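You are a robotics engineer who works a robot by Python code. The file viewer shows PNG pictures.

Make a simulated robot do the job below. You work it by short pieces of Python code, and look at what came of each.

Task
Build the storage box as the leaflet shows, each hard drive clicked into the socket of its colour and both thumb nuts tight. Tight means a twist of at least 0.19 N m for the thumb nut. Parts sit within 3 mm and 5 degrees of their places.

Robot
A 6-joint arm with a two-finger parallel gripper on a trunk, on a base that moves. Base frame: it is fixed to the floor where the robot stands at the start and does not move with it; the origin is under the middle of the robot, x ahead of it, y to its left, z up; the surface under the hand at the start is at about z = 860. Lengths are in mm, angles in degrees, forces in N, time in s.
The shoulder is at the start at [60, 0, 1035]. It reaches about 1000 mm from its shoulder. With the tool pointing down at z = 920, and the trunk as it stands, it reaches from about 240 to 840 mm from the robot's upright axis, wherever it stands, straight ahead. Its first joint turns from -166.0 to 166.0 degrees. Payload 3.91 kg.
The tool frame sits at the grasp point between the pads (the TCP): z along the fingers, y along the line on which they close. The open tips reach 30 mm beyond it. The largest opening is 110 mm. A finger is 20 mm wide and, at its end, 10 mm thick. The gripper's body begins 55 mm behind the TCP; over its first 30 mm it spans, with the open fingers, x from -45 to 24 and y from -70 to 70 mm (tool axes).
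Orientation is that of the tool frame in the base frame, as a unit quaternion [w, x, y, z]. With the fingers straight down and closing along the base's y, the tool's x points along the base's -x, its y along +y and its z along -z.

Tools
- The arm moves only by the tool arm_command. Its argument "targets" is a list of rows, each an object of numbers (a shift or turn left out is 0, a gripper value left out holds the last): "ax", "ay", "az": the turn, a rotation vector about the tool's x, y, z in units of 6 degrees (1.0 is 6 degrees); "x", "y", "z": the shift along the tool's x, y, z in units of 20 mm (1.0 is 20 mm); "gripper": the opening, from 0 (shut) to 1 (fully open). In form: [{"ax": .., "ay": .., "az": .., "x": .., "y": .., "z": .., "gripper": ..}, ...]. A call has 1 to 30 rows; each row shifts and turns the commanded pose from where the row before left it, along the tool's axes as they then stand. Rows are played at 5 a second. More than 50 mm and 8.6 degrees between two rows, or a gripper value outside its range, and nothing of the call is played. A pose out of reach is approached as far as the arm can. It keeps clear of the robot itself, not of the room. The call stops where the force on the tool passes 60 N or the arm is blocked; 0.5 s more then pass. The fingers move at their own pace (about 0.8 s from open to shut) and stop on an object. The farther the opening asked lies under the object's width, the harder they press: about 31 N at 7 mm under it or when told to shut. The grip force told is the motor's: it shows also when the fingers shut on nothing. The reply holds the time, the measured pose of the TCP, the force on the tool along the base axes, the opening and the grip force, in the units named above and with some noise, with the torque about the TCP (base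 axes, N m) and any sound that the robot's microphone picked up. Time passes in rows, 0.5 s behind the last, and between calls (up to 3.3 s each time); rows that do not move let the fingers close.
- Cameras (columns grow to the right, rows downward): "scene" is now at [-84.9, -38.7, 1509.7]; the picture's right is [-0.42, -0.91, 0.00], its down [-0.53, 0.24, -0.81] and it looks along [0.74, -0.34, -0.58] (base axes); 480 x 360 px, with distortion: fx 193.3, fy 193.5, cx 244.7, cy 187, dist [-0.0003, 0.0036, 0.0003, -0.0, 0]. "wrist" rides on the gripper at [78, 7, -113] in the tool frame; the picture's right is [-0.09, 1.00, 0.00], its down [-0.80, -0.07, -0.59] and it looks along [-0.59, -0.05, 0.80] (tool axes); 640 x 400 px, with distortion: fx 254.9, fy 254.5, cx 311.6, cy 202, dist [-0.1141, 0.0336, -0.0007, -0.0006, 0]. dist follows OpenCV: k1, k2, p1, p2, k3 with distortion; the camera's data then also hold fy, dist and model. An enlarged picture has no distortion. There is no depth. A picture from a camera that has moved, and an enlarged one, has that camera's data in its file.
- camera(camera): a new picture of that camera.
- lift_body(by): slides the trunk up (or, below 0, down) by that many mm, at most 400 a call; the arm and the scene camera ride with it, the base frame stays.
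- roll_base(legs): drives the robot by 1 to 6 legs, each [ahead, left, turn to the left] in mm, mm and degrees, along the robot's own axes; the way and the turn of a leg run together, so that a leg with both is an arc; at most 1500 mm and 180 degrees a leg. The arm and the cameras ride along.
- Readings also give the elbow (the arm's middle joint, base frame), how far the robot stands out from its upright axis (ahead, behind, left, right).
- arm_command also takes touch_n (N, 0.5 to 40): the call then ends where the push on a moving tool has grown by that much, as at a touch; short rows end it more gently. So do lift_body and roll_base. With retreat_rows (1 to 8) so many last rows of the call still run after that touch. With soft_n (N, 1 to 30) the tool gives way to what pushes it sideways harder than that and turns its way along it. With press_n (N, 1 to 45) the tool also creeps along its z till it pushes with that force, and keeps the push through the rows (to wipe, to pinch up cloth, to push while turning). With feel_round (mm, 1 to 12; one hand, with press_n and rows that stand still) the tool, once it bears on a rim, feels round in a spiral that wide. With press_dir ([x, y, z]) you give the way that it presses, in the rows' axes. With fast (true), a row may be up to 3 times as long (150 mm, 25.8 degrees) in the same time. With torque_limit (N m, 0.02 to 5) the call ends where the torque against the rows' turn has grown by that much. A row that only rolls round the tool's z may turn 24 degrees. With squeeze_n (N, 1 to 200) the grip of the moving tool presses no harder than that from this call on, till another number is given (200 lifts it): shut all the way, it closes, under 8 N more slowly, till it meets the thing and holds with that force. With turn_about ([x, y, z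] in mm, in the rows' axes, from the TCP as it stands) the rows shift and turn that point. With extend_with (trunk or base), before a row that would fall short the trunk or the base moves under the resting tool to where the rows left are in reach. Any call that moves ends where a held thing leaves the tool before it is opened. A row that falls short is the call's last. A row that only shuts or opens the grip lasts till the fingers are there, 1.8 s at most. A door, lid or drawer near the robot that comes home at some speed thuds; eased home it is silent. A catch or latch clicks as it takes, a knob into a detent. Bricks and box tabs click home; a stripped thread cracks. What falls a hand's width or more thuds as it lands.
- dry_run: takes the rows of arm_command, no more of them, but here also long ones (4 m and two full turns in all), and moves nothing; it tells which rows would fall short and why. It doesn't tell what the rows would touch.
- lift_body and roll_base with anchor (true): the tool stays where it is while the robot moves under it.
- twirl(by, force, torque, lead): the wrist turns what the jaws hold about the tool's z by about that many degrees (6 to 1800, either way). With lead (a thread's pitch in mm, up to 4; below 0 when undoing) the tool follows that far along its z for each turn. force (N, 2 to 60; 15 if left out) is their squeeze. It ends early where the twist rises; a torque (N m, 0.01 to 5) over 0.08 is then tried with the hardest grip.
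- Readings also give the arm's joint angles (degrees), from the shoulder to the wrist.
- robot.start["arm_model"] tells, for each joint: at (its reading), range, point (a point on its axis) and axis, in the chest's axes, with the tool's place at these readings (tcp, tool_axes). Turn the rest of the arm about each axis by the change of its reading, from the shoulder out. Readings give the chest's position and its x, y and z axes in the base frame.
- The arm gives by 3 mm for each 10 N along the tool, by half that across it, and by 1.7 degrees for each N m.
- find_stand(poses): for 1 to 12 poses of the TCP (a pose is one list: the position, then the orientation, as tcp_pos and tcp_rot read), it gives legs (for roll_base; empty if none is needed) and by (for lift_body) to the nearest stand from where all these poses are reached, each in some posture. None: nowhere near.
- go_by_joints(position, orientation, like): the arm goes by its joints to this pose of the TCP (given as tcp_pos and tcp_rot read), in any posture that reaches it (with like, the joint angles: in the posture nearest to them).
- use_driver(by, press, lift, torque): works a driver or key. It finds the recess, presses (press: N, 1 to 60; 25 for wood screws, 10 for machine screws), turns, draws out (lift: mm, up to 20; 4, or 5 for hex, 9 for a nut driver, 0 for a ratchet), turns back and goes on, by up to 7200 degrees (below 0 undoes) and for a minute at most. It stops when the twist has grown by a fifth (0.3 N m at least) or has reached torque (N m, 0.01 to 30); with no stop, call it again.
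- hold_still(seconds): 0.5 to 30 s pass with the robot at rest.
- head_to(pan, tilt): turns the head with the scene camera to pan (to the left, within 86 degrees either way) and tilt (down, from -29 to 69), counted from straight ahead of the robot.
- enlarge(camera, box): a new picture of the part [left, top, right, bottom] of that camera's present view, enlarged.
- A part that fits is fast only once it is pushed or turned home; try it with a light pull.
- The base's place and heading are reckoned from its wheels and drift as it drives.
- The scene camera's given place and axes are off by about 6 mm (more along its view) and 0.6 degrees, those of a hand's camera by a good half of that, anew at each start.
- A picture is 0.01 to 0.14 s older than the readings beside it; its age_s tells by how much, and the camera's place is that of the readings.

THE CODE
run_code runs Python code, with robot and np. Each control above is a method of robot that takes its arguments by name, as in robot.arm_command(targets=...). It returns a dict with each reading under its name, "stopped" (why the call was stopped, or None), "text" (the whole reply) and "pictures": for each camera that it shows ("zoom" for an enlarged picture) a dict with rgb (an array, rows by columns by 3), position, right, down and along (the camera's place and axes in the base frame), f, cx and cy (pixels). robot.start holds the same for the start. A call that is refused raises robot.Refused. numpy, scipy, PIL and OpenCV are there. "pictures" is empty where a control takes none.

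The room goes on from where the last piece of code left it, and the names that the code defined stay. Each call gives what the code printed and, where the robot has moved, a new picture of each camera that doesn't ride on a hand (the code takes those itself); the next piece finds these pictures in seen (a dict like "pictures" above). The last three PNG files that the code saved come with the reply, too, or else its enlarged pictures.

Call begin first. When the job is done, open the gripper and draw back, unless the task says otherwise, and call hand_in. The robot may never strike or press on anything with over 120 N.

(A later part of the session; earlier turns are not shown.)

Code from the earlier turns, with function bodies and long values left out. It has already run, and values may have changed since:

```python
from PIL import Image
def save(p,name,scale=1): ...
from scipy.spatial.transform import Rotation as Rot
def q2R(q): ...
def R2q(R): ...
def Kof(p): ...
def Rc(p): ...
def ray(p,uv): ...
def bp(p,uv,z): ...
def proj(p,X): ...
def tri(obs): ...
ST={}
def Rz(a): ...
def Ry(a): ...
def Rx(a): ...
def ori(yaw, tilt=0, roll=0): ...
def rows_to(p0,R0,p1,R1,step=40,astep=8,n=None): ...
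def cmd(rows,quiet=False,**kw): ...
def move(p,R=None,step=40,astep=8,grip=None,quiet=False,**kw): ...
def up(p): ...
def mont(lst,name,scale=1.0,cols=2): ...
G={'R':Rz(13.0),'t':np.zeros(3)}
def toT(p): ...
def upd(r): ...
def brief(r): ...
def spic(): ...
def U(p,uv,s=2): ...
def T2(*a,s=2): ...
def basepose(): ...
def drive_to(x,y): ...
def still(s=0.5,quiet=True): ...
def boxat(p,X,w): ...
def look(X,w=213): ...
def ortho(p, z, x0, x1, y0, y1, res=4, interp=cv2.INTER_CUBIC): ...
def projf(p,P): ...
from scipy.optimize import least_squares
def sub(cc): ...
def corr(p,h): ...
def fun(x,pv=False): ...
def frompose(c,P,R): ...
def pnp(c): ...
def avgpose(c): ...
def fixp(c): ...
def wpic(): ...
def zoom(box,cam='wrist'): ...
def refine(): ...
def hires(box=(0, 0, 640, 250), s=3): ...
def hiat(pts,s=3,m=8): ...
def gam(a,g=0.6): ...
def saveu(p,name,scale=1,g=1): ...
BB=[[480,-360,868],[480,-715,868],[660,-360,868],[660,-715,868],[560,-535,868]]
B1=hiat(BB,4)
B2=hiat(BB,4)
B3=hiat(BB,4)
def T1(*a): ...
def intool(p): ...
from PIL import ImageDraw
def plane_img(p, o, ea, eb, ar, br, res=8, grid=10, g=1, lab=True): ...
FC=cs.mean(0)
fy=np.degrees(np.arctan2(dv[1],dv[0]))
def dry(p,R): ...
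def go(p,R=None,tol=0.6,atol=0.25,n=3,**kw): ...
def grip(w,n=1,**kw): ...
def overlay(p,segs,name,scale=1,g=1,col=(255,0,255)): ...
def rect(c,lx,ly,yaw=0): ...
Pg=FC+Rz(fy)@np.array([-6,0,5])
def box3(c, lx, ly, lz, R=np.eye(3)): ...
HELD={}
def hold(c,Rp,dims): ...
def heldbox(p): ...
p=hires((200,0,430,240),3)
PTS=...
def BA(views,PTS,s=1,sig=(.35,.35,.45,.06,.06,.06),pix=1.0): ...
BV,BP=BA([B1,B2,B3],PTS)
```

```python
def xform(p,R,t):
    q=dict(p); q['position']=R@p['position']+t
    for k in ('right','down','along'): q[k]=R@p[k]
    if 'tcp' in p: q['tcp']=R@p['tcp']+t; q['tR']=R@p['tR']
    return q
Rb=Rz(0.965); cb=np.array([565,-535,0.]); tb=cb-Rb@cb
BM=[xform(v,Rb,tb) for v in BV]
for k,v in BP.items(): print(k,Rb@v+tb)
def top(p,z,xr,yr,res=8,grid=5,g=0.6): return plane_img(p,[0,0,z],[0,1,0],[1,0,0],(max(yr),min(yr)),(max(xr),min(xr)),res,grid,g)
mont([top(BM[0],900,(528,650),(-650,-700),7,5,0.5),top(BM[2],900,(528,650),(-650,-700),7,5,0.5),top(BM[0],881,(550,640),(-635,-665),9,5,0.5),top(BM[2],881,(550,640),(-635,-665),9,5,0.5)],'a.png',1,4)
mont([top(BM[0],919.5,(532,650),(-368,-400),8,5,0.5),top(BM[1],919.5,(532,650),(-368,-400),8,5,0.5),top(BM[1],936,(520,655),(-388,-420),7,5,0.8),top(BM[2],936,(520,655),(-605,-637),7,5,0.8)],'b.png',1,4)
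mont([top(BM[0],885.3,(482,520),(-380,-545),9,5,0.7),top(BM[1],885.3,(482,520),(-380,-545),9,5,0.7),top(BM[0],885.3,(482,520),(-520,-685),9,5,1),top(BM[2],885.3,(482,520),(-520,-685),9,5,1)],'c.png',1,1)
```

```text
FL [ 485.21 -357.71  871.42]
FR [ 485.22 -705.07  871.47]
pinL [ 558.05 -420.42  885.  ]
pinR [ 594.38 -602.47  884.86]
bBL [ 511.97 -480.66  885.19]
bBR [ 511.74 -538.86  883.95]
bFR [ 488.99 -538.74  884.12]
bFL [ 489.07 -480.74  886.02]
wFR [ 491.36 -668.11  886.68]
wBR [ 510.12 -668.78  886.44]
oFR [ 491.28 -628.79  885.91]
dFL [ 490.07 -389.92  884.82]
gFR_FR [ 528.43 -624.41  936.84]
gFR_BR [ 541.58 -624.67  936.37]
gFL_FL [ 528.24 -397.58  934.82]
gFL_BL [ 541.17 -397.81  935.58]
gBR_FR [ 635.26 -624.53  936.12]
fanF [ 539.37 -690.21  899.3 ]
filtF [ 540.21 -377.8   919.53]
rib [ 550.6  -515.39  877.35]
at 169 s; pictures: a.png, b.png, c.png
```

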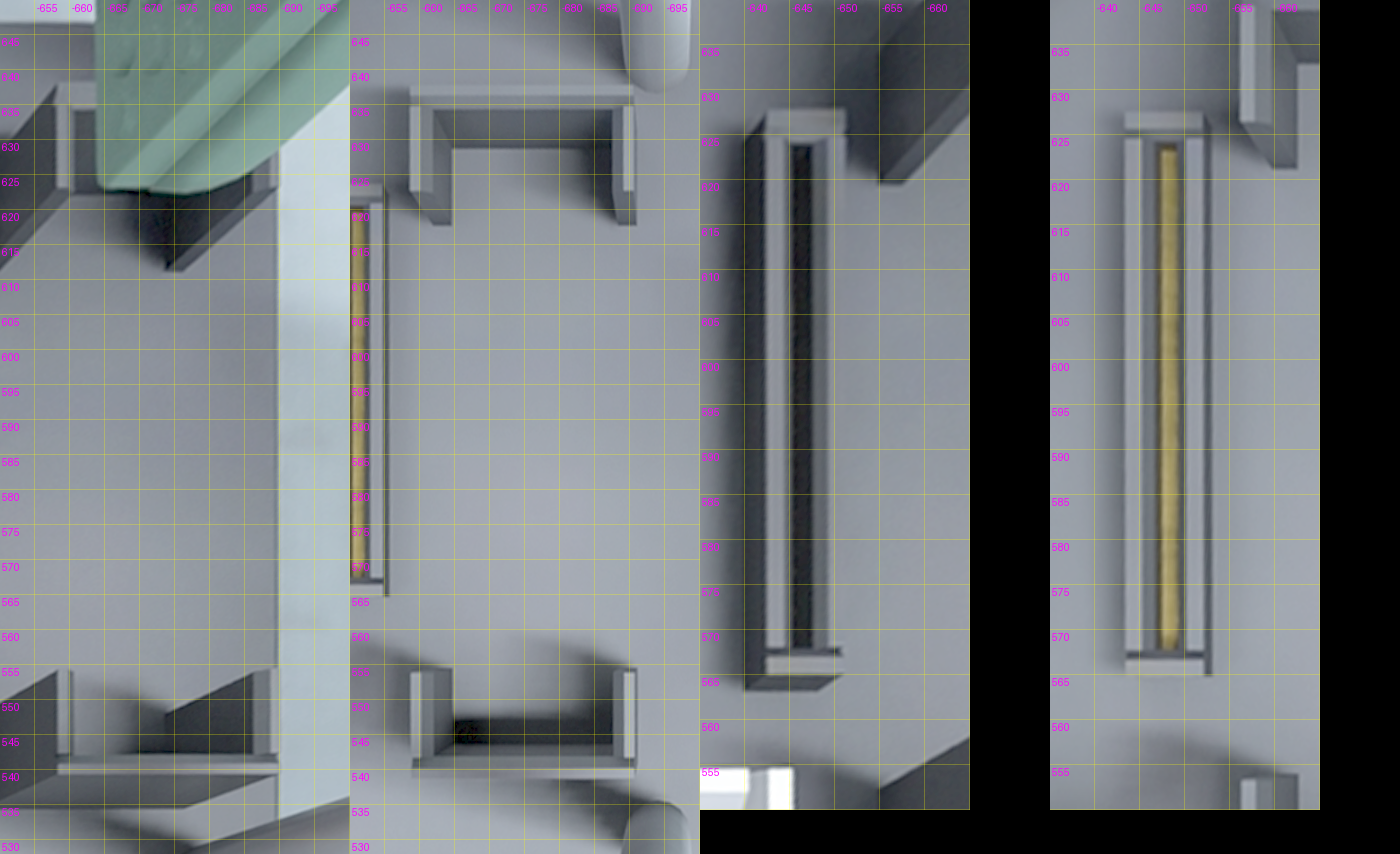

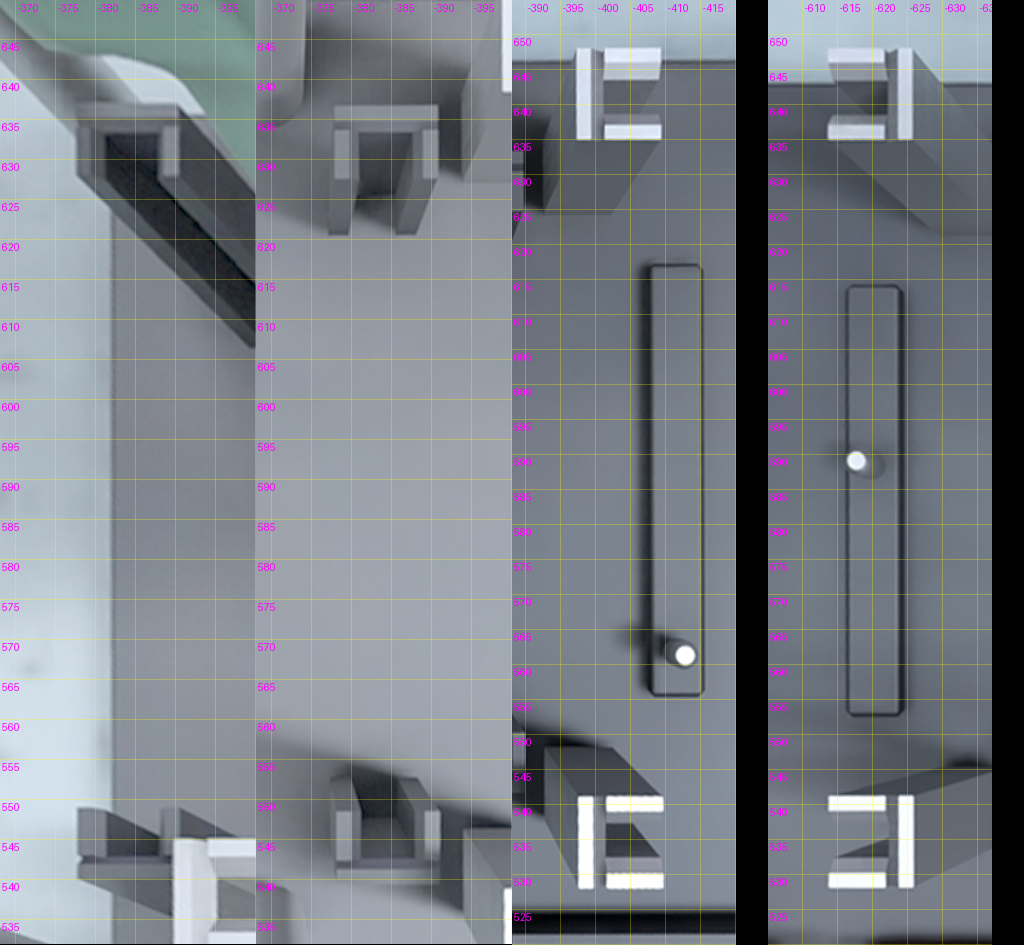

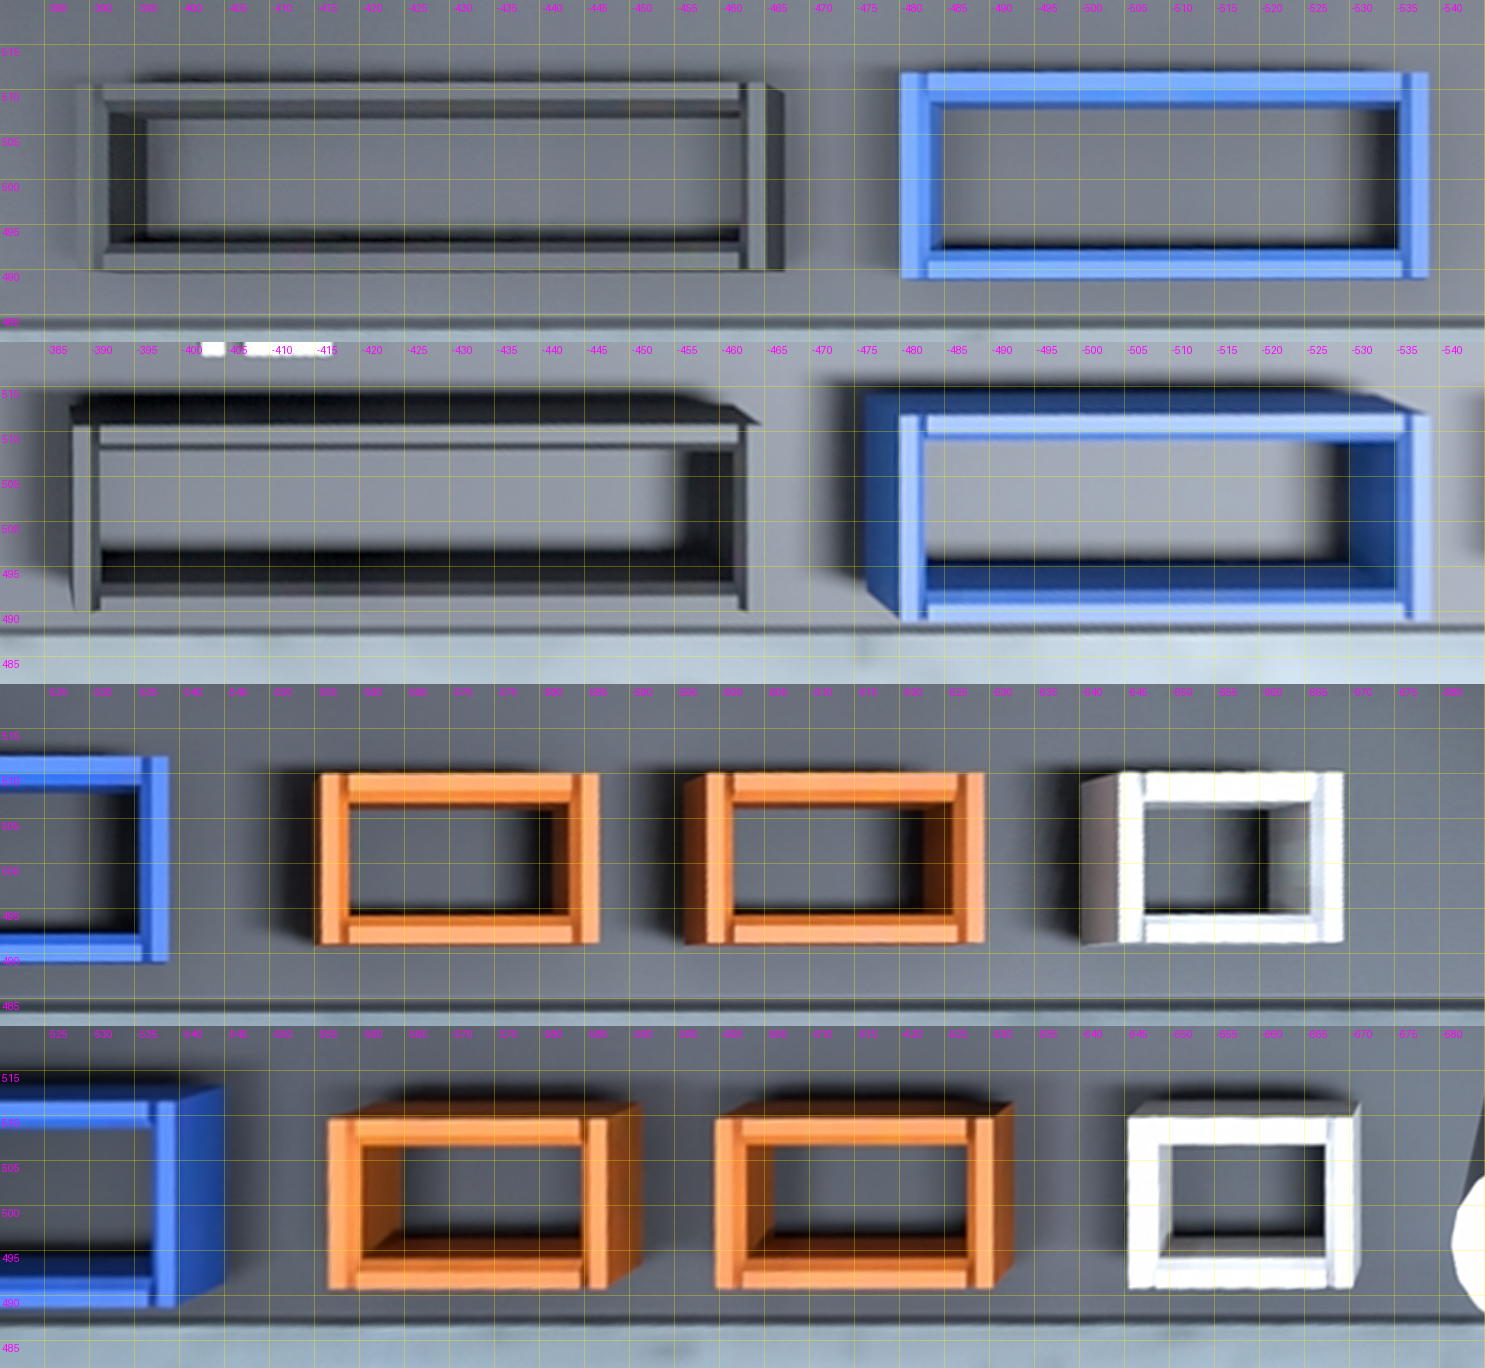

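```python
from scipy.ndimage import map_coordinates, gaussian_filter
ZS=883.8
SOCK=dict(disp=((500.4,-426.85,ZS),20.8,76.8),bat=((500.4,-509.45,ZS),22.8,58.8),or1=((500.4,-571.45,ZS),18.8,30.8),or2=((500.4,-614.45,ZS),18.8,30.8),wh=((500.4,-657.45,ZS),18.8,24.8))
def ushape(x0,x1,y0,y1,z,closed):
    if closed=='y0': return [[x0,y1,z],[x0,y0,z],[x1,y0,z],[x1,y1,z]]
    if closed=='x0': return [[x1,y0,z],[x0,y0,z],[x0,y1,z],[x1,y1,z]]
MS={k:rect(*v) for k,v in SOCK.items()}
MS.update(gFL=ushape(528.2,541.1,-397.5,-409.6,935.8,'y0'),gBL=ushape(635.1,648,-397.3,-409.4,935.8,'y0'),gFR=ushape(528.2,541.1,-625.7,-613.6,935.8,'y0'),gBR=ushape(635.1,648,-625.7,-613.6,935.8,'y0'),
  fanF=ushape(539.2,554.3,-658.6,-690.4,899.3,'x0'),fanB=ushape(637.8,622.8,-658.6,-690.4,899.3,'x0'),
  filF=ushape(540.1,549,-377.7,-390.5,919.5,'x0'),filB=ushape(636.8,628,-377.7,-390.5,919.5,'x0'),slot=rect((596.4,-647.3,879),62.8,8.6))
def samples(polys,step=2.0,marg=1.0):
    P=[];D=[]
    for poly in polys:
        poly=np.array(poly,float)
        for a,b in zip(poly[:-1],poly[1:]):
            L=np.linalg.norm(b-a); d=(b-a)/L
            for s in np.linspace(marg,L-marg,max(2,int(L/step))): P.append(a+d*s); D.append(d)
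    return np.array(P),np.array(D)
def edgefit(views,polys,free=('x','y','yaw'),radii=(1.5,1.0,0.7,0.5),c=None,step=2.0,thr=2.0,verbose=True):
    P,D=samples(polys,step); c=P.mean(0) if c is None else np.array(c,float)
    names=['x','y','z','roll','pitch','yaw']; idx=[names.index(f) for f in free]; x=np.zeros(6)
    def tf(x):
        R=Rot.from_rotvec(np.radians(x[3:])).as_matrix(); return R,c+x[:3]-R@c
    ims=[gaussian_filter(255*(v['rgb']/255.)**0.7,(0.7,0.7,0)) for v in views]
    for rad in radii:
        R,t=tf(x); Q=P@R.T+t; obs=[]
        for v,im in zip(views,ims):
            uv=projf(v,Q); d=projf(v,Q+D@R.T*0.1)-uv; d/=np.linalg.norm(d,axis=1)[:,None]; n=np.c_[-d[:,1],d[:,0]]
            sc=v['f']/((Q-v['position'])@v['along']); s=np.linspace(-1,1,41)
            h,w=im.shape[:2]; S=s[None,:]*(rad*sc)[:,None]
            def smp(o):
                X=uv[:,0,None]+n[:,0,None]*(S+o); Y=uv[:,1,None]+n[:,1,None]*(S+o)
                return np.mean([np.stack([map_coordinates(im[...,k],[Y+e*d[:,1,None],X+e*d[:,0,None]],order=1,mode='nearest') for k in range(3)],-1) for e in (-1.5,0,1.5)],0)
            g=np.linalg.norm(smp(.5)-smp(-.5),axis=-1)/1.73
            pk=np.zeros_like(g,bool); pk[:,1:-1]=(g[:,1:-1]>g[:,:-2])&(g[:,1:-1]>=g[:,2:])
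            gs=g*pk*np.exp(-s**2/1.0); j=gs.argmax(1); ii=np.arange(len(j))
            ok=(gs[ii,j]>thr)&(uv[:,0]>8)&(uv[:,0]<w-8)&(uv[:,1]>8)&(uv[:,1]<h-8)
            obs.append((v,ok,uv+n*S[ii,j][:,None],n,sc))
        def f(y):
            xx=x.copy(); xx[idx]=y; R,t=tf(xx); Q=P@R.T+t
            return np.concatenate([(((projf(v,Q)-m)*n).sum(1)/sc)[ok] for v,ok,m,n,sc in obs])
        r=least_squares(f,x[idx],loss='cauchy',f_scale=rad/5); x[idx]=r.x
    if verbose: print('fit',dict(zip(free,x[idx].round(2).tolist())),'n',len(r.fun),'/',len(P)*len(views),'med %.2f'%np.median(np.abs(r.fun)))
    return tf(x)+(x,)
for v in BM: edgefit([v],MS.values(),('x','y','z','yaw'))
for k,v in MS.items():
    print(k,end=' '); edgefit(BM,[v],('x','y','z'))
G['R'],G['t']=Rb@G['R'],Rb@G['t']+tb; upd(ST['r'])
move([560,-600,1170],ori(0),quiet=True); still(); L1=hiat(BB,4); overlay(L1,MS.values(),'a.png',1,0.7)
```

```text
fit {'x': 0.24, 'y': 0.27, 'z': 0.73, 'yaw': 0.07} n 451 / 542 med 0.08
fit {'x': 0.28, 'y': 0.28, 'z': 2.21, 'yaw': 0.06} n 396 / 542 med 0.12
fit {'x': -0.26, 'y': -0.35, 'z': 1.28, 'yaw': 0.07} n 443 / 542 med 0.10
disp fit {'x': 0.01, 'y': 0.16, 'z': 1.78} n 199 / 288 med 0.08
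bat fit {'x': 0.06, 'y': 0.51, 'z': 2.87} n 219 / 240 med 0.08
or1 fit {'x': 0.18, 'y': 0.4, 'z': 2.18} n 126 / 144 med 0.08
or2 fit {'x': 0.26, 'y': -0.39, 'z': 1.44} n 125 / 144 med 0.13
wh fit {'x': 0.22, 'y': -0.33, 'z': 1.72} n 105 / 126 med 0.16
gFL fit {'x': 0.1, 'y': -0.01, 'z': -0.28} n 36 / 54 med 0.04
gBL fit {'x': -0.05, 'y': 0.11, 'z': 0.27} n 19 / 54 med 0.05
gFR fit {'x': 0.27, 'y': -0.15, 'z': 0.3} n 47 / 54 med 0.07
gBR fit {'x': 0.12, 'y': 0.05, 'z': 0.1} n 37 / 54 med 0.09
fanF fit {'x': 0.4, 'y': -0.15, 'z': -0.31} n 48 / 87 med 0.08
fanB fit {'x': -1.23, 'y': 0.07, 'z': -0.03} n 42 / 87 med 0.04
filF fit {'x': -0.54, 'y': -0.38, 'z': 0.77} n 23 / 42 med 0.04
filB fit {'x': -0.13, 'y': -0.22, 'z': 0.8} n 28 / 42 med 0.05
slot fit {'x': 0.78, 'y': -0.09, 'z': 0.06} n 142 / 210 med 0.08
at 172 s; pictures: scene, a.png
```

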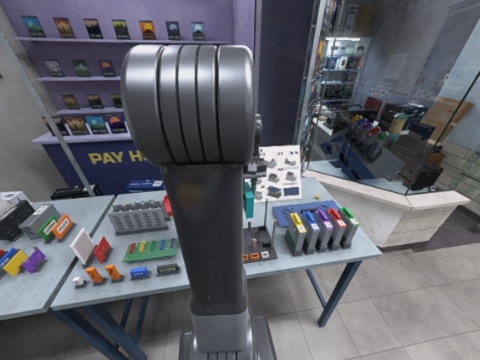

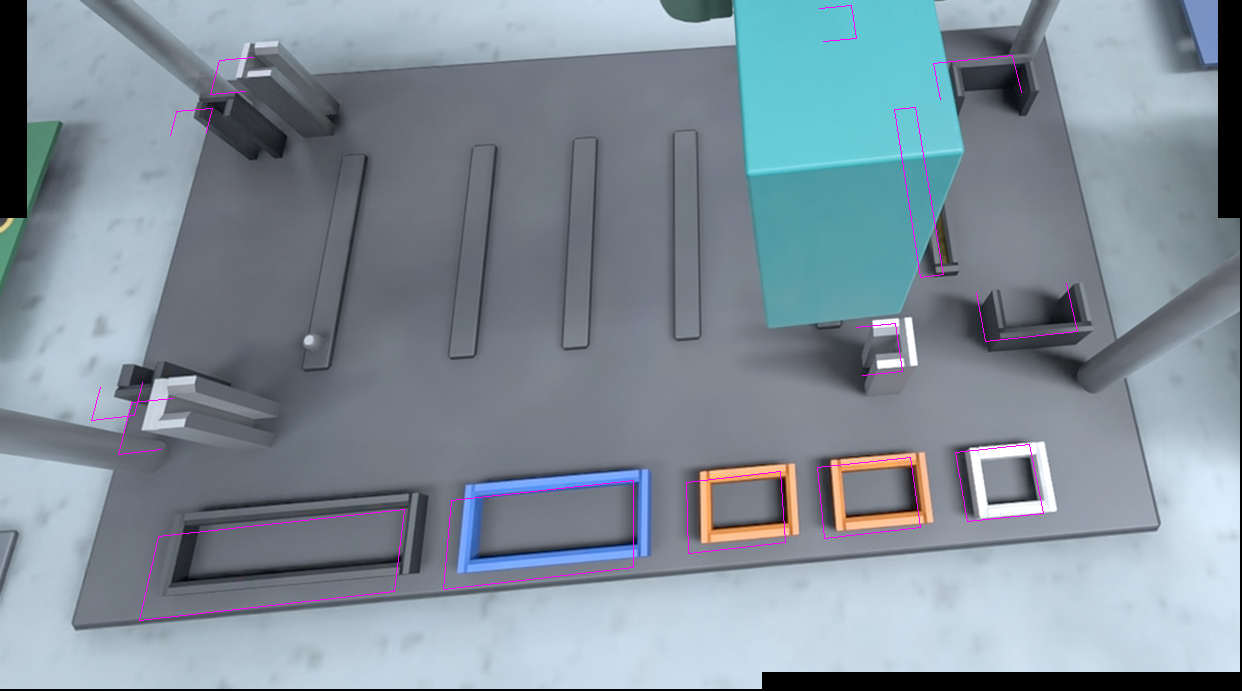

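```python
def rigid2(A,B):
    A=np.array(A,float);B=np.array(B,float); a=A.mean(0);b=B.mean(0); H=(A-a)[:,:2].T@(B-b)[:,:2]
    th=np.degrees(np.arctan2(H[0,1]-H[1,0],H[0,0]+H[1,1])); R=Rz(th); t=b-R@a; t[2]=0; print('rot',th,'res',(A@R.T+t-B)[:,:2].round(1).tolist()); return R,t
def regG(R,t):
    G['R'],G['t']=R@G['R'],R@G['t']+t; ST['p']=R@ST['p']+t; ST['R']=R@ST['R']
mp=[((457,572),(489,-480.1,885.3)),((648,469),(511.8,-538.8,885.3)),((1056,511),(491,-669.8,885.3)),((917,364),(528.2,-625.7,935.8)),((143,428),(528.2,-397.5,935.8)),((243,45),(648,-397.3,935.8))]
R,t=rigid2([bp(*U(L1,uv,1),X[2]) for uv,X in mp],[X for uv,X in mp]); regG(R,t); L1=xform(L1,R,t)
move([600,-440,1170],ori(0),quiet=True); still(); L2=hiat(BB,4)
move([600,-520,1170],ori(-90),quiet=True); still(); L3=hiat(BB,4)
move([600,-520,1170],ori(0),quiet=True)
move([600,-640,1170],ori(60),quiet=True); still(); L4=hiat(BB,4)
for k in SOCK: MS[k]=[q+[0,0,1.6] for q in MS[k]]
for v in [L1,L2,L3,L4]: edgefit([v],MS.values(),('x','y','yaw'),c=[565,-535,890])
for v in [L1,L2,L3,L4]: edgefit([v],MS.values(),('x','y','z','yaw'),c=[565,-535,890])
overlay(L2,MS.values(),'a.png',1.1,0.7);overlay(L4,MS.values(),'b.png',1.1,0.7)
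```

```text
rot 1.088097616688701 res [[0.0, -0.0], [-0.2, -0.3], [-0.2, 0.3], [0.3, 0.3], [0.5, -0.3], [-0.4, 0.1]]
fit {'x': -0.06, 'y': 0.0, 'yaw': -0.01} n 428 / 542 med 0.10
fit {'x': 0.63, 'y': 0.87, 'yaw': -0.06} n 379 / 542 med 0.14
fit {'x': 0.39, 'y': 1.23, 'yaw': 0.57} n 227 / 542 med 0.17
fit {'x': 0.31, 'y': 0.61, 'yaw': 0.06} n 413 / 542 med 0.10
fit {'x': -0.11, 'y': -0.03, 'z': 0.73, 'yaw': -0.0} n 452 / 542 med 0.10
fit {'x': 0.62, 'y': 0.82, 'z': -0.13, 'yaw': -0.06} n 386 / 542 med 0.14
fit {'x': 0.3, 'y': 1.12, 'z': -0.48, 'yaw': 0.6} n 228 / 542 med 0.16
fit {'x': 0.34, 'y': 0.54, 'z': 0.25, 'yaw': 0.06} n 419 / 542 med 0.11
at 183 s; pictures: scene, a.png, b.png
```

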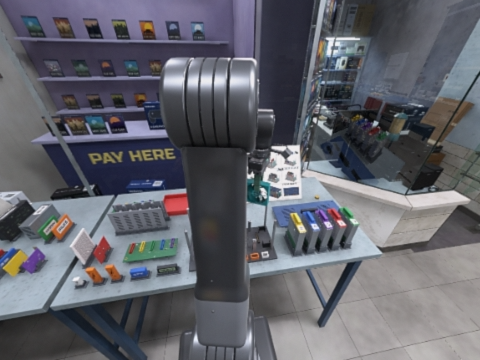

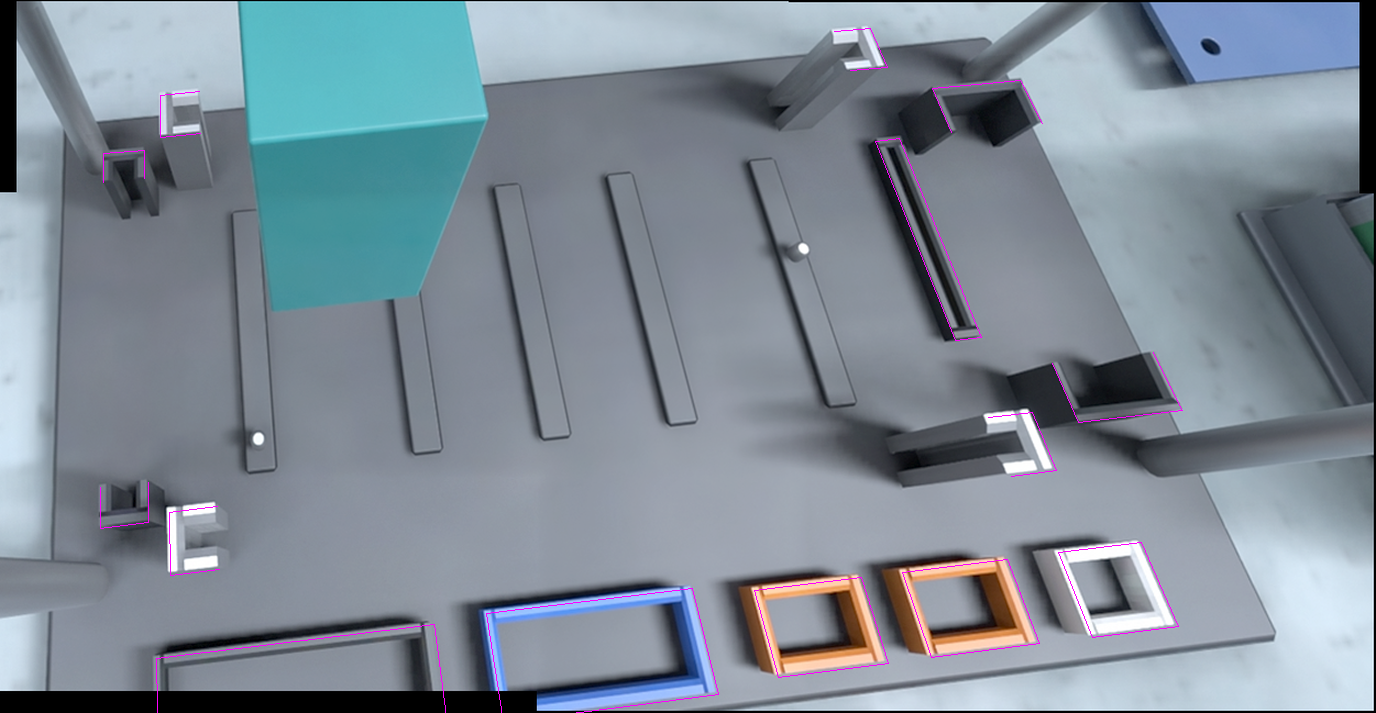

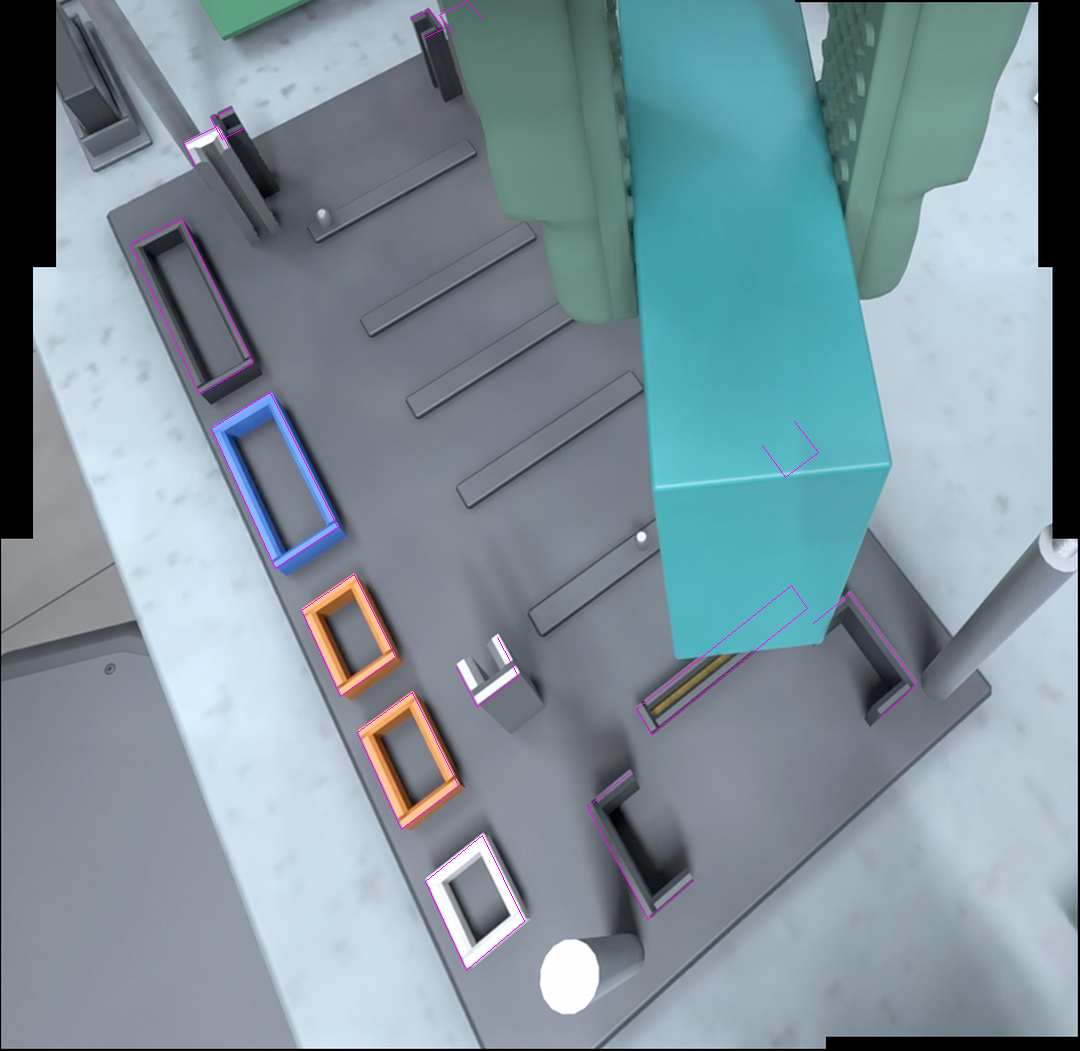

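```python
def inv(R,t): return R.T,-R.T@t
VV=BM+[L1,L2,L4]
def reloc(v,polys=None,free=('x','y','z','roll','pitch','yaw'),**kw):
    R,t,x=edgefit([v],MS.values() if polys is None else polys,free,c=[565,-535,890],**kw); return xform(v,*inv(R,t))
for it in range(2):
    VV=[reloc(v,free=('x','y','z','yaw'),radii=(1.2,.8,.5) if it==0 else (.6,.4),verbose=it==1) for v in VV]
    for k in MS:
        if it==1: print(k,end=' ')
        R,t,x=edgefit(VV,[MS[k]],('x','y','z'),radii=(.6,.4),verbose=it==1); MS[k]=[np.array(q)+x[:3] for q in MS[k]]
for k,v in MS.items(): v=np.array(v); print(k,(v.min(0)+v.max(0))/2,v.min(0),v.max(0))
print('FR',tri([U(VV[5],(570,976),1.1),U(VV[2],(100,963),1)]))
xs=[edgefit([v],MS.values(),('x','y','z','yaw'),c=[565,-535,890])[2] for v in (L1,L2,L4)]
m=np.mean(xs,0); regG(np.eye(3),-np.array([m[0],m[1],0]))
def partpose_to_tcp(c,Rp):
    R=Rp@HELD['R'].T; return np.array(c,float)-R@HELD['c'],R
```

```text
fit {'x': 0.02, 'y': -0.02, 'z': -0.06, 'yaw': 0.01} n 408 / 542 med 0.06
fit {'x': -0.05, 'y': -0.02, 'z': -0.12, 'yaw': 0.0} n 403 / 542 med 0.09
fit {'x': -0.02, 'y': -0.05, 'z': 0.07, 'yaw': -0.01} n 432 / 542 med 0.08
fit {'x': 0.01, 'y': -0.01, 'z': -0.04, 'yaw': -0.01} n 447 / 542 med 0.08
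fit {'x': 0.01, 'y': 0.17, 'z': 0.36, 'yaw': 0.01} n 381 / 542 med 0.10
fit {'x': 0.0, 'y': -0.03, 'z': 0.13, 'yaw': -0.01} n 420 / 542 med 0.07
disp fit {'x': -0.0, 'y': 0.02, 'z': -0.07} n 421 / 576 med 0.06
bat fit {'x': -0.0, 'y': -0.04, 'z': -0.01} n 460 / 480 med 0.07
or1 fit {'x': -0.0, 'y': -0.02, 'z': -0.02} n 276 / 288 med 0.09
or2 fit {'x': -0.0, 'y': 0.01, 'z': -0.01} n 269 / 288 med 0.09
wh fit {'x': 0.01, 'y': 0.02, 'z': -0.01} n 230 / 252 med 0.13
gFL fit {'x': -0.02, 'y': 0.01, 'z': 0.05} n 83 / 108 med 0.08
gBL fit {'x': -0.05, 'y': -0.04, 'z': 0.1} n 58 / 108 med 0.10
gFR fit {'x': -0.04, 'y': 0.01, 'z': 0.02} n 95 / 108 med 0.11
gBR fit {'x': -0.08, 'y': 0.03, 'z': 0.06} n 62 / 108 med 0.08
fanF fit {'x': -0.05, 'y': 0.06, 'z': 0.23} n 116 / 174 med 0.11
fanB fit {'x': -0.09, 'y': 0.06, 'z': 0.49} n 104 / 174 med 0.09
filF fit {'x': 0.01, 'y': -0.01, 'z': 0.02} n 59 / 84 med 0.04
filB fit {'x': 0.03, 'y': -0.07, 'z': 0.12} n 67 / 84 med 0.07
slot fit {'x': 0.0, 'y': 0.02, 'z': 0.12} n 207 / 420 med 0.08
disp [ 500.4  -426.74  885.1 ] [ 490.   -465.14  885.1 ] [ 510.8  -388.34  885.1 ]
bat [ 500.39 -509.59  885.27] [ 488.99 -538.99  885.27] [ 511.79 -480.19  885.27]
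or1 [ 500.37 -571.52  885.35] [ 490.97 -586.92  885.35] [ 509.77 -556.12  885.35]
or2 [ 500.39 -614.44  885.34] [ 490.99 -629.84  885.34] [ 509.79 -599.04  885.34]
wh [ 500.38 -657.33  885.5 ] [ 490.98 -669.73  885.5 ] [ 509.78 -644.93  885.5 ]
gFL [ 534.63 -403.78  936.  ] [ 528.18 -409.83  936.  ] [ 541.08 -397.73  936.  ]
gBL [ 641.49 -403.74  935.85] [ 635.04 -409.79  935.85] [ 647.94 -397.69  935.85]
gFR [ 534.68 -619.52  936.18] [ 528.23 -625.57  936.18] [ 541.13 -613.47  936.18]
gBR [ 641.56 -619.52  935.98] [ 635.11 -625.57  935.98] [ 648.01 -613.47  935.98]
fanF [ 546.61 -674.35  899.74] [ 539.06 -690.25  899.74] [ 554.16 -658.45  899.74]
fanB [ 630.27 -674.4   899.85] [ 622.77 -690.3   899.85] [ 637.77 -658.5   899.85]
filF [ 544.2  -384.78  920.95] [ 539.75 -391.18  920.95] [ 548.65 -378.38  920.95]
filB [ 632.07 -384.75  920.92] [ 627.67 -391.15  920.92] [ 636.47 -378.35  920.92]
slot [ 596.48 -647.28  879.32] [ 565.08 -651.58  879.32] [ 627.88 -642.98  879.32]
FR (array([ 528.36, -693.58, 1038.92]), [array([-0.2, -0.3]), array([0. , 0.5])])
fit {'x': -0.09, 'y': -0.01, 'z': 0.69, 'yaw': -0.01} n 457 / 542 med 0.08
fit {'x': 0.64, 'y': 0.98, 'z': 0.27, 'yaw': -0.05} n 386 / 542 med 0.09
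fit {'x': 0.32, 'y': 0.45, 'z': 0.5, 'yaw': 0.04} n 438 / 542 med 0.09
at 183 s; pictures: none, as the robot has not moved
```

```python
def visedges(c,dims,R,cam):
    lx,ly,lz=dims; h=np.array([lx,ly,lz])/2; ctr=np.array(c)-R[:,2]*lz/2; cl=R.T@(cam-ctr); E=[]
    for ax in range(3):
        a,b=[i for i in range(3) if i!=ax]
        for sa in (-1,1):
            for sb in (-1,1):
                if cl[a]*sa>h[a] or cl[b]*sb>h[b]:
                    p=np.zeros(3); p[a]=sa*h[a]; p[b]=sb*h[b]; q=p.copy(); p[ax]=-h[ax]; q[ax]=h[ax]
                    E.append([ctr+R@p,ctr+R@q])
    return E
def heldpose(p): return p['tcp']+p['tR']@HELD['c'],p['tR']@HELD['R']
def heldedges(p):
    c,R=heldpose(p)
    if HELD.get('polys') is not None: return [np.array(q)@R.T+c for q in HELD['polys']]
    return visedges(c,HELD['dims'],R,p['position'])
def fitheld(p,free=('x','y','roll','pitch','yaw'),radii=(1.0,.7,.5,.3),apply=True):
    c,Rp=heldpose(p); R,t,x=edgefit([p],heldedges(p),free,radii=radii,c=c,step=1.5)
    if apply: HELD['c']=p['tR'].T@(R@c+t-p['tcp']); HELD['R']=p['tR'].T@R@Rp
def rep(p,target):
    c,R=heldpose(p); b=c-R[:,2]*HELD['dims'][2]; print('bottom',b.round(2),'err',(b[:2]-target[:2]).round(2),'rot',np.degrees(Rot.from_matrix(R).as_rotvec()).round(2)); return b,R
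def snap(box=(120,0,500,235),s=3,polys=None,free=('x','y','yaw')):
    p=hires(box,s); return reloc(p,polys,free,radii=(1.3,.9,.6,.4))
def correct(p,target,Rt=np.eye(3),dz=True):
    # move so that the part's bottom centre comes to target, by the picture's own measure
    c,R=heldpose(p); Pt,Rtt=partpose_to_tcp(np.array(target,float)+Rt[:,2]*HELD['dims'][2],Rt)
    return cmd(rows_to(p['tcp'],p['tR'],Pt,Rtt,step=15),quiet=True)
TG=np.array([588.3,-674.4,903.])
move([585,-674,1170],ori(0),quiet=True)
go(*partpose_to_tcp(TG+[0,0,92+15],np.eye(3)),step=25)
p=snap(); fitheld(p); rep(p,TG); overlay(p,list(MS.values())+heldedges(p),'a.png',1.2,0.7)
```

```text
t 187.7 p [ 582.4 -673.8 1014.8] yaw 0.2 z [    2.    -4. -1000.] F [ 0.3  0.4 -1.7] T [-0.02 -0.01  0.  ] w 24.6 30.5  
fit {'x': 0.5, 'y': 0.61, 'yaw': -0.11} n 163 / 542 med 0.07
fit {'x': -0.01, 'y': 0.55, 'roll': 0.08, 'pitch': 0.19, 'yaw': -0.04} n 255 / 292 med 0.05
bottom [ 588.25 -674.86  917.87] err [-0.05 -0.46] rot [-0.32 -0.11  0.4 ]
at 188 s; pictures: scene, a.png
```

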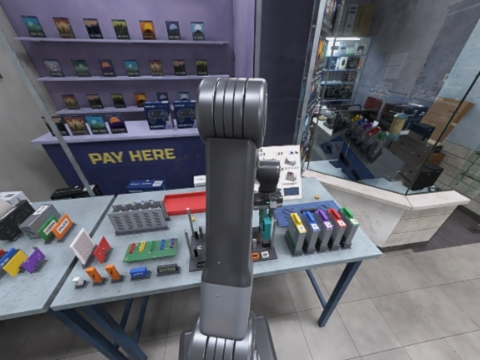

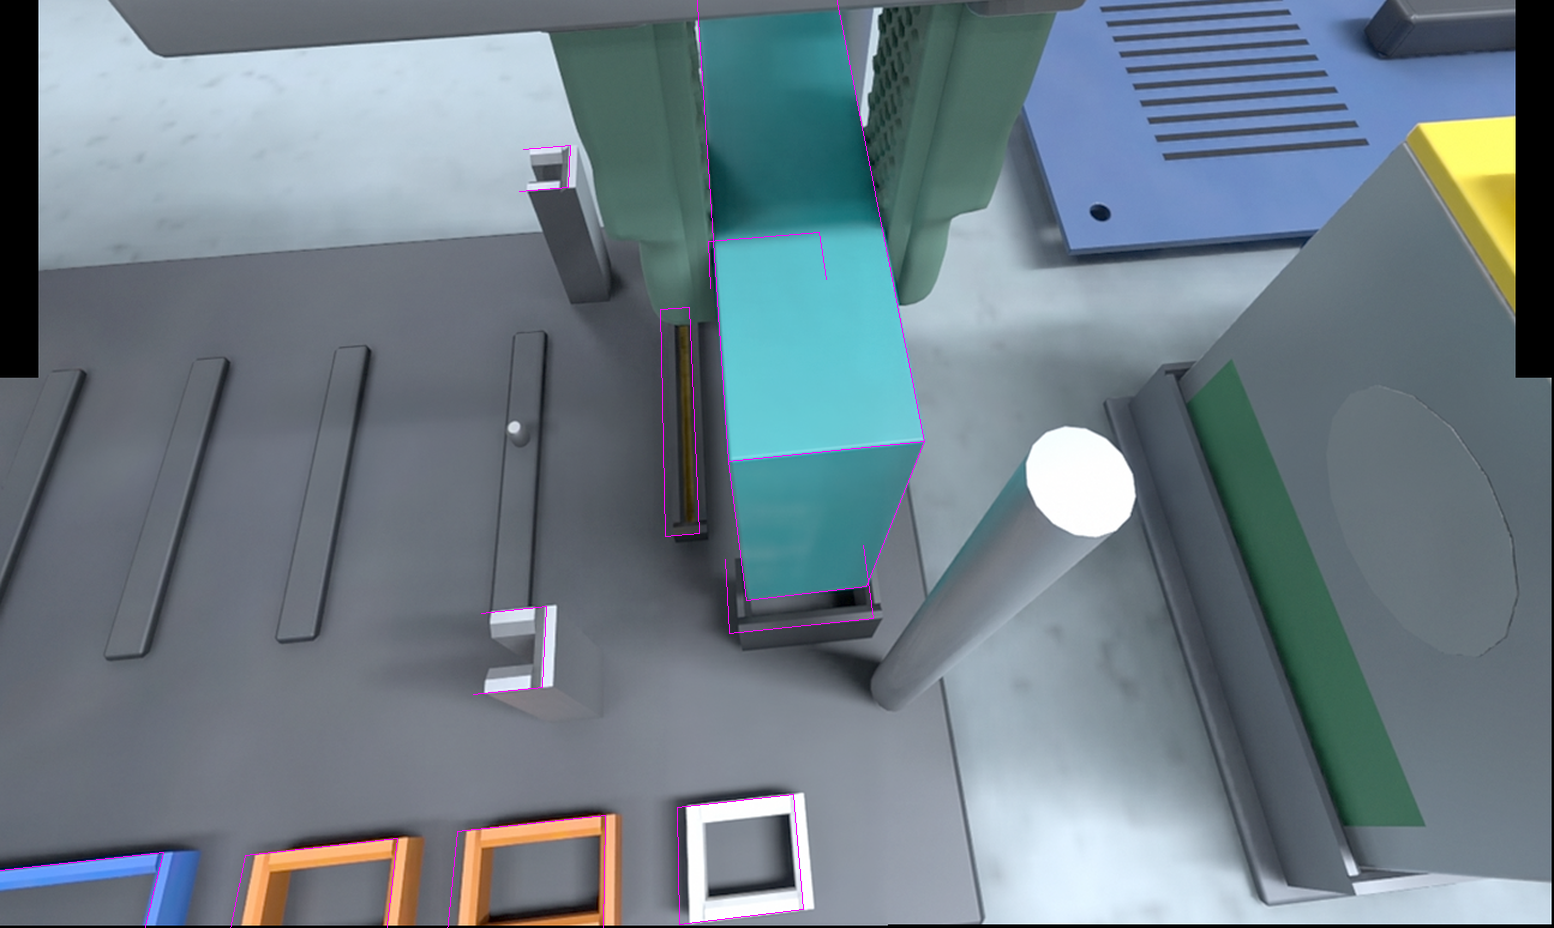

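```python
def coarse(v,polys,rng=3.0,st=0.2):
    P,D=samples(polys,2.0); im=gaussian_filter(255*(v['rgb']/255.)**0.7,(1,1,0)); gy,gx=np.gradient(im,axis=(0,1)); h,w=im.shape[:2]
    uv=projf(v,P); d=projf(v,P+D*.1)-uv; d/=np.linalg.norm(d,axis=1)[:,None]; n=np.c_[-d[:,1],d[:,0]]
    ok=(uv[:,0]>20)&(uv[:,0]<w-20)&(uv[:,1]>20)&(uv[:,1]<h-20); Jx=projf(v,P+[1,0,0])-uv; Jy=projf(v,P+[0,1,0])-uv
    uv,n,Jx,Jy=uv[ok],n[ok],Jx[ok],Jy[ok]; g=np.arange(-rng,rng+1e-6,st); S=np.zeros((len(g),len(g)))
    for i,a in enumerate(g):
        for j,b in enumerate(g):
            q=np.clip(np.round(uv+a*Jx+b*Jy).astype(int),0,[w-1,h-1])
            m=np.linalg.norm(gx[q[:,1],q[:,0]]*n[:,:1]+gy[q[:,1],q[:,0]]*n[:,1:],axis=1); S[i,j]=np.sqrt(m).mean()
    i,j=np.unravel_index(S.argmax(),S.shape); S2=S.copy(); S2[max(0,i-4):i+5,max(0,j-4):j+5]=0
    return np.array([g[i],g[j],0]),S.max(),S2.max()
def locate(p,polys=None,free=('x','y','yaw'),rng=3.0):
    polys=list(MS.values()) if polys is None else polys
    d,s1,s2=coarse(p,polys,rng); q=xform(p,np.eye(3),-d); q=reloc(q,polys,free,radii=(.7,.5,.35),verbose=False)
    print('loc shift',(q['tcp']-p['tcp']).round(2),'score %.2f/%.2f'%(s1,s2),'dyaw %.2f'%np.degrees(Rot.from_matrix(q['tR']@p['tR'].T).as_rotvec()[2])); return q
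def snap(box=(120,0,500,235),s=3,polys=None,free=('x','y','yaw')):
    return locate(hires(box,s),polys,free)
for v in (L1,L2,L3,L4): locate(v)
p0=hires((120,0,500,235),3); p=locate(p0); rep(p,TG); overlay(p,list(MS.values())+heldedges(p),'a.png',1.2,0.7)
p2=locate(p0,free=('x','y','z','roll','pitch','yaw')); rep(p2,TG)
```

```text
loc shift [ 0.03 -0.2   0.  ] score 5.11/4.32 dyaw -0.00
loc shift [-0.71 -0.87  0.  ] score 5.75/4.82 dyaw 0.06
loc shift [-1.21 -0.4   0.  ] score 4.14/3.74 dyaw 0.09
loc shift [-0.42 -0.61 -0.  ] score 5.11/4.27 dyaw -0.05
loc shift [-0.24  1.31  0.  ] score 5.18/4.11 dyaw 0.10
bottom [ 588.26 -672.97  917.87] err [-0.04  1.43] rot [-0.32 -0.11  0.39]
loc shift [-0.01  1.   -0.56] score 5.18/4.11 dyaw 0.10
bottom [ 588.32 -673.02  917.29] err [0.02 1.38] rot [-0.16 -0.01  0.4 ]
at 188 s; pictures: a.png
```

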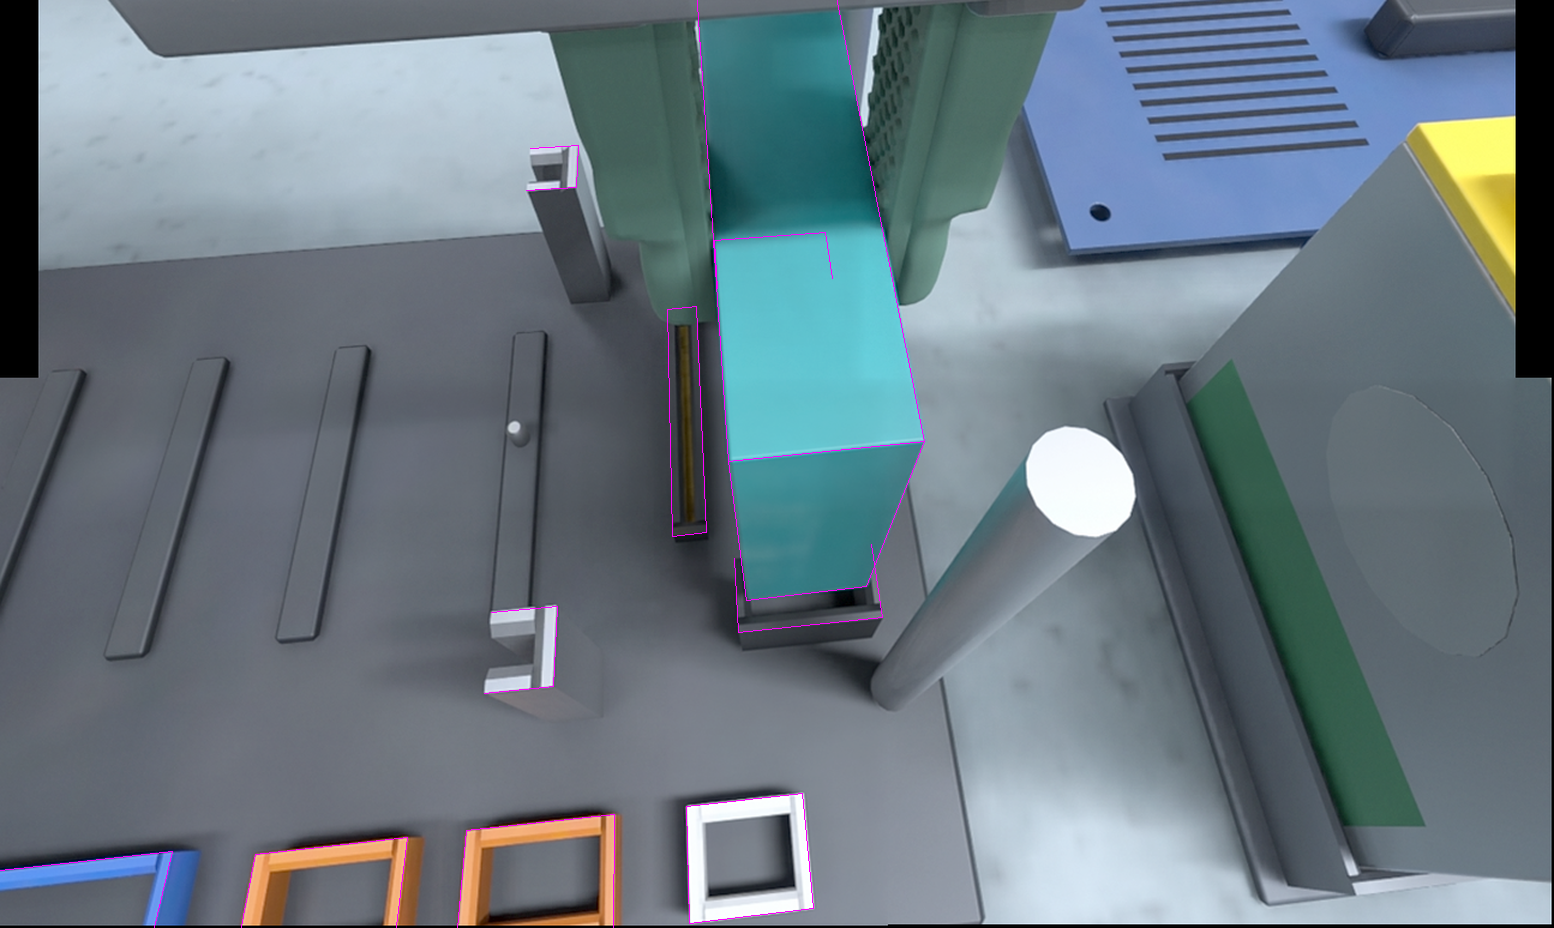

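```python
def align(TG,Rt=np.eye(3),tol=0.35,n=4,p=None,**kw):
    for i in range(n):
        if p is not None: correct(p,TG,Rt)
        p=snap(**kw); b,R=rep(p,TG)
        if np.abs(b[:2]-TG[:2]).max()<tol and abs(b[2]-TG[2])<1.2 and np.degrees(Rot.from_matrix(R@Rt.T).magnitude())<0.4: break
    return p
def down(d,touch=6,step=2.0,dirw=(0,0,-1),**kw):
    n=int(np.ceil(d/step)); v=ST['R'].T@np.array(dirw,float)*d/n/20
    return cmd([dict(x=float(v[0]),y=float(v[1]),z=float(v[2]))]*n,touch_n=touch,**kw)
def botz():
    refine(); return (ST['p']+ST['R']@HELD['c']-(ST['R']@HELD['R'])[:,2]*HELD['dims'][2]).round(2)
p=align(TG,p=p); overlay(p,list(MS.values())+heldedges(p),'a.png',1.0,0.7)
down(12,touch=5); print(botz())
```

```text
loc shift [-0.37 -0.15  0.  ] score 4.94/3.87 dyaw -0.05
bottom [ 589.03 -675.32  902.65] err [ 0.73 -0.92] rot [-0.27 -0.08 -0.13]
loc shift [-0.54  0.17  0.  ] score 5.11/3.90 dyaw -0.02
bottom [ 588.22 -673.71  902.99] err [-0.08  0.69] rot [ 0.3  -0.07 -0.15]
loc shift [-0.63  0.2  -0.  ] score 5.13/3.93 dyaw -0.01
bottom [ 588.24 -673.75  903.03] err [-0.06  0.65] rot [ 0.3  -0.06 -0.14]
loc shift [-0.3  -0.61  0.  ] score 5.06/3.96 dyaw -0.06
bottom [ 588.87 -675.02  903.91] err [ 0.57 -0.62] rot [-0.21  0.08  0.37]
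t 191.1 p [ 583.6 -674.9  988.7] yaw 0.2 z [   -4.    -3. -1000.] F [ 0.4  1.8 -0.9] T [ 0.14 -0.   -0.03] w 24.6 30.8  
[ 588.74 -674.91  890.93]
at 191 s; pictures: scene, a.png
```

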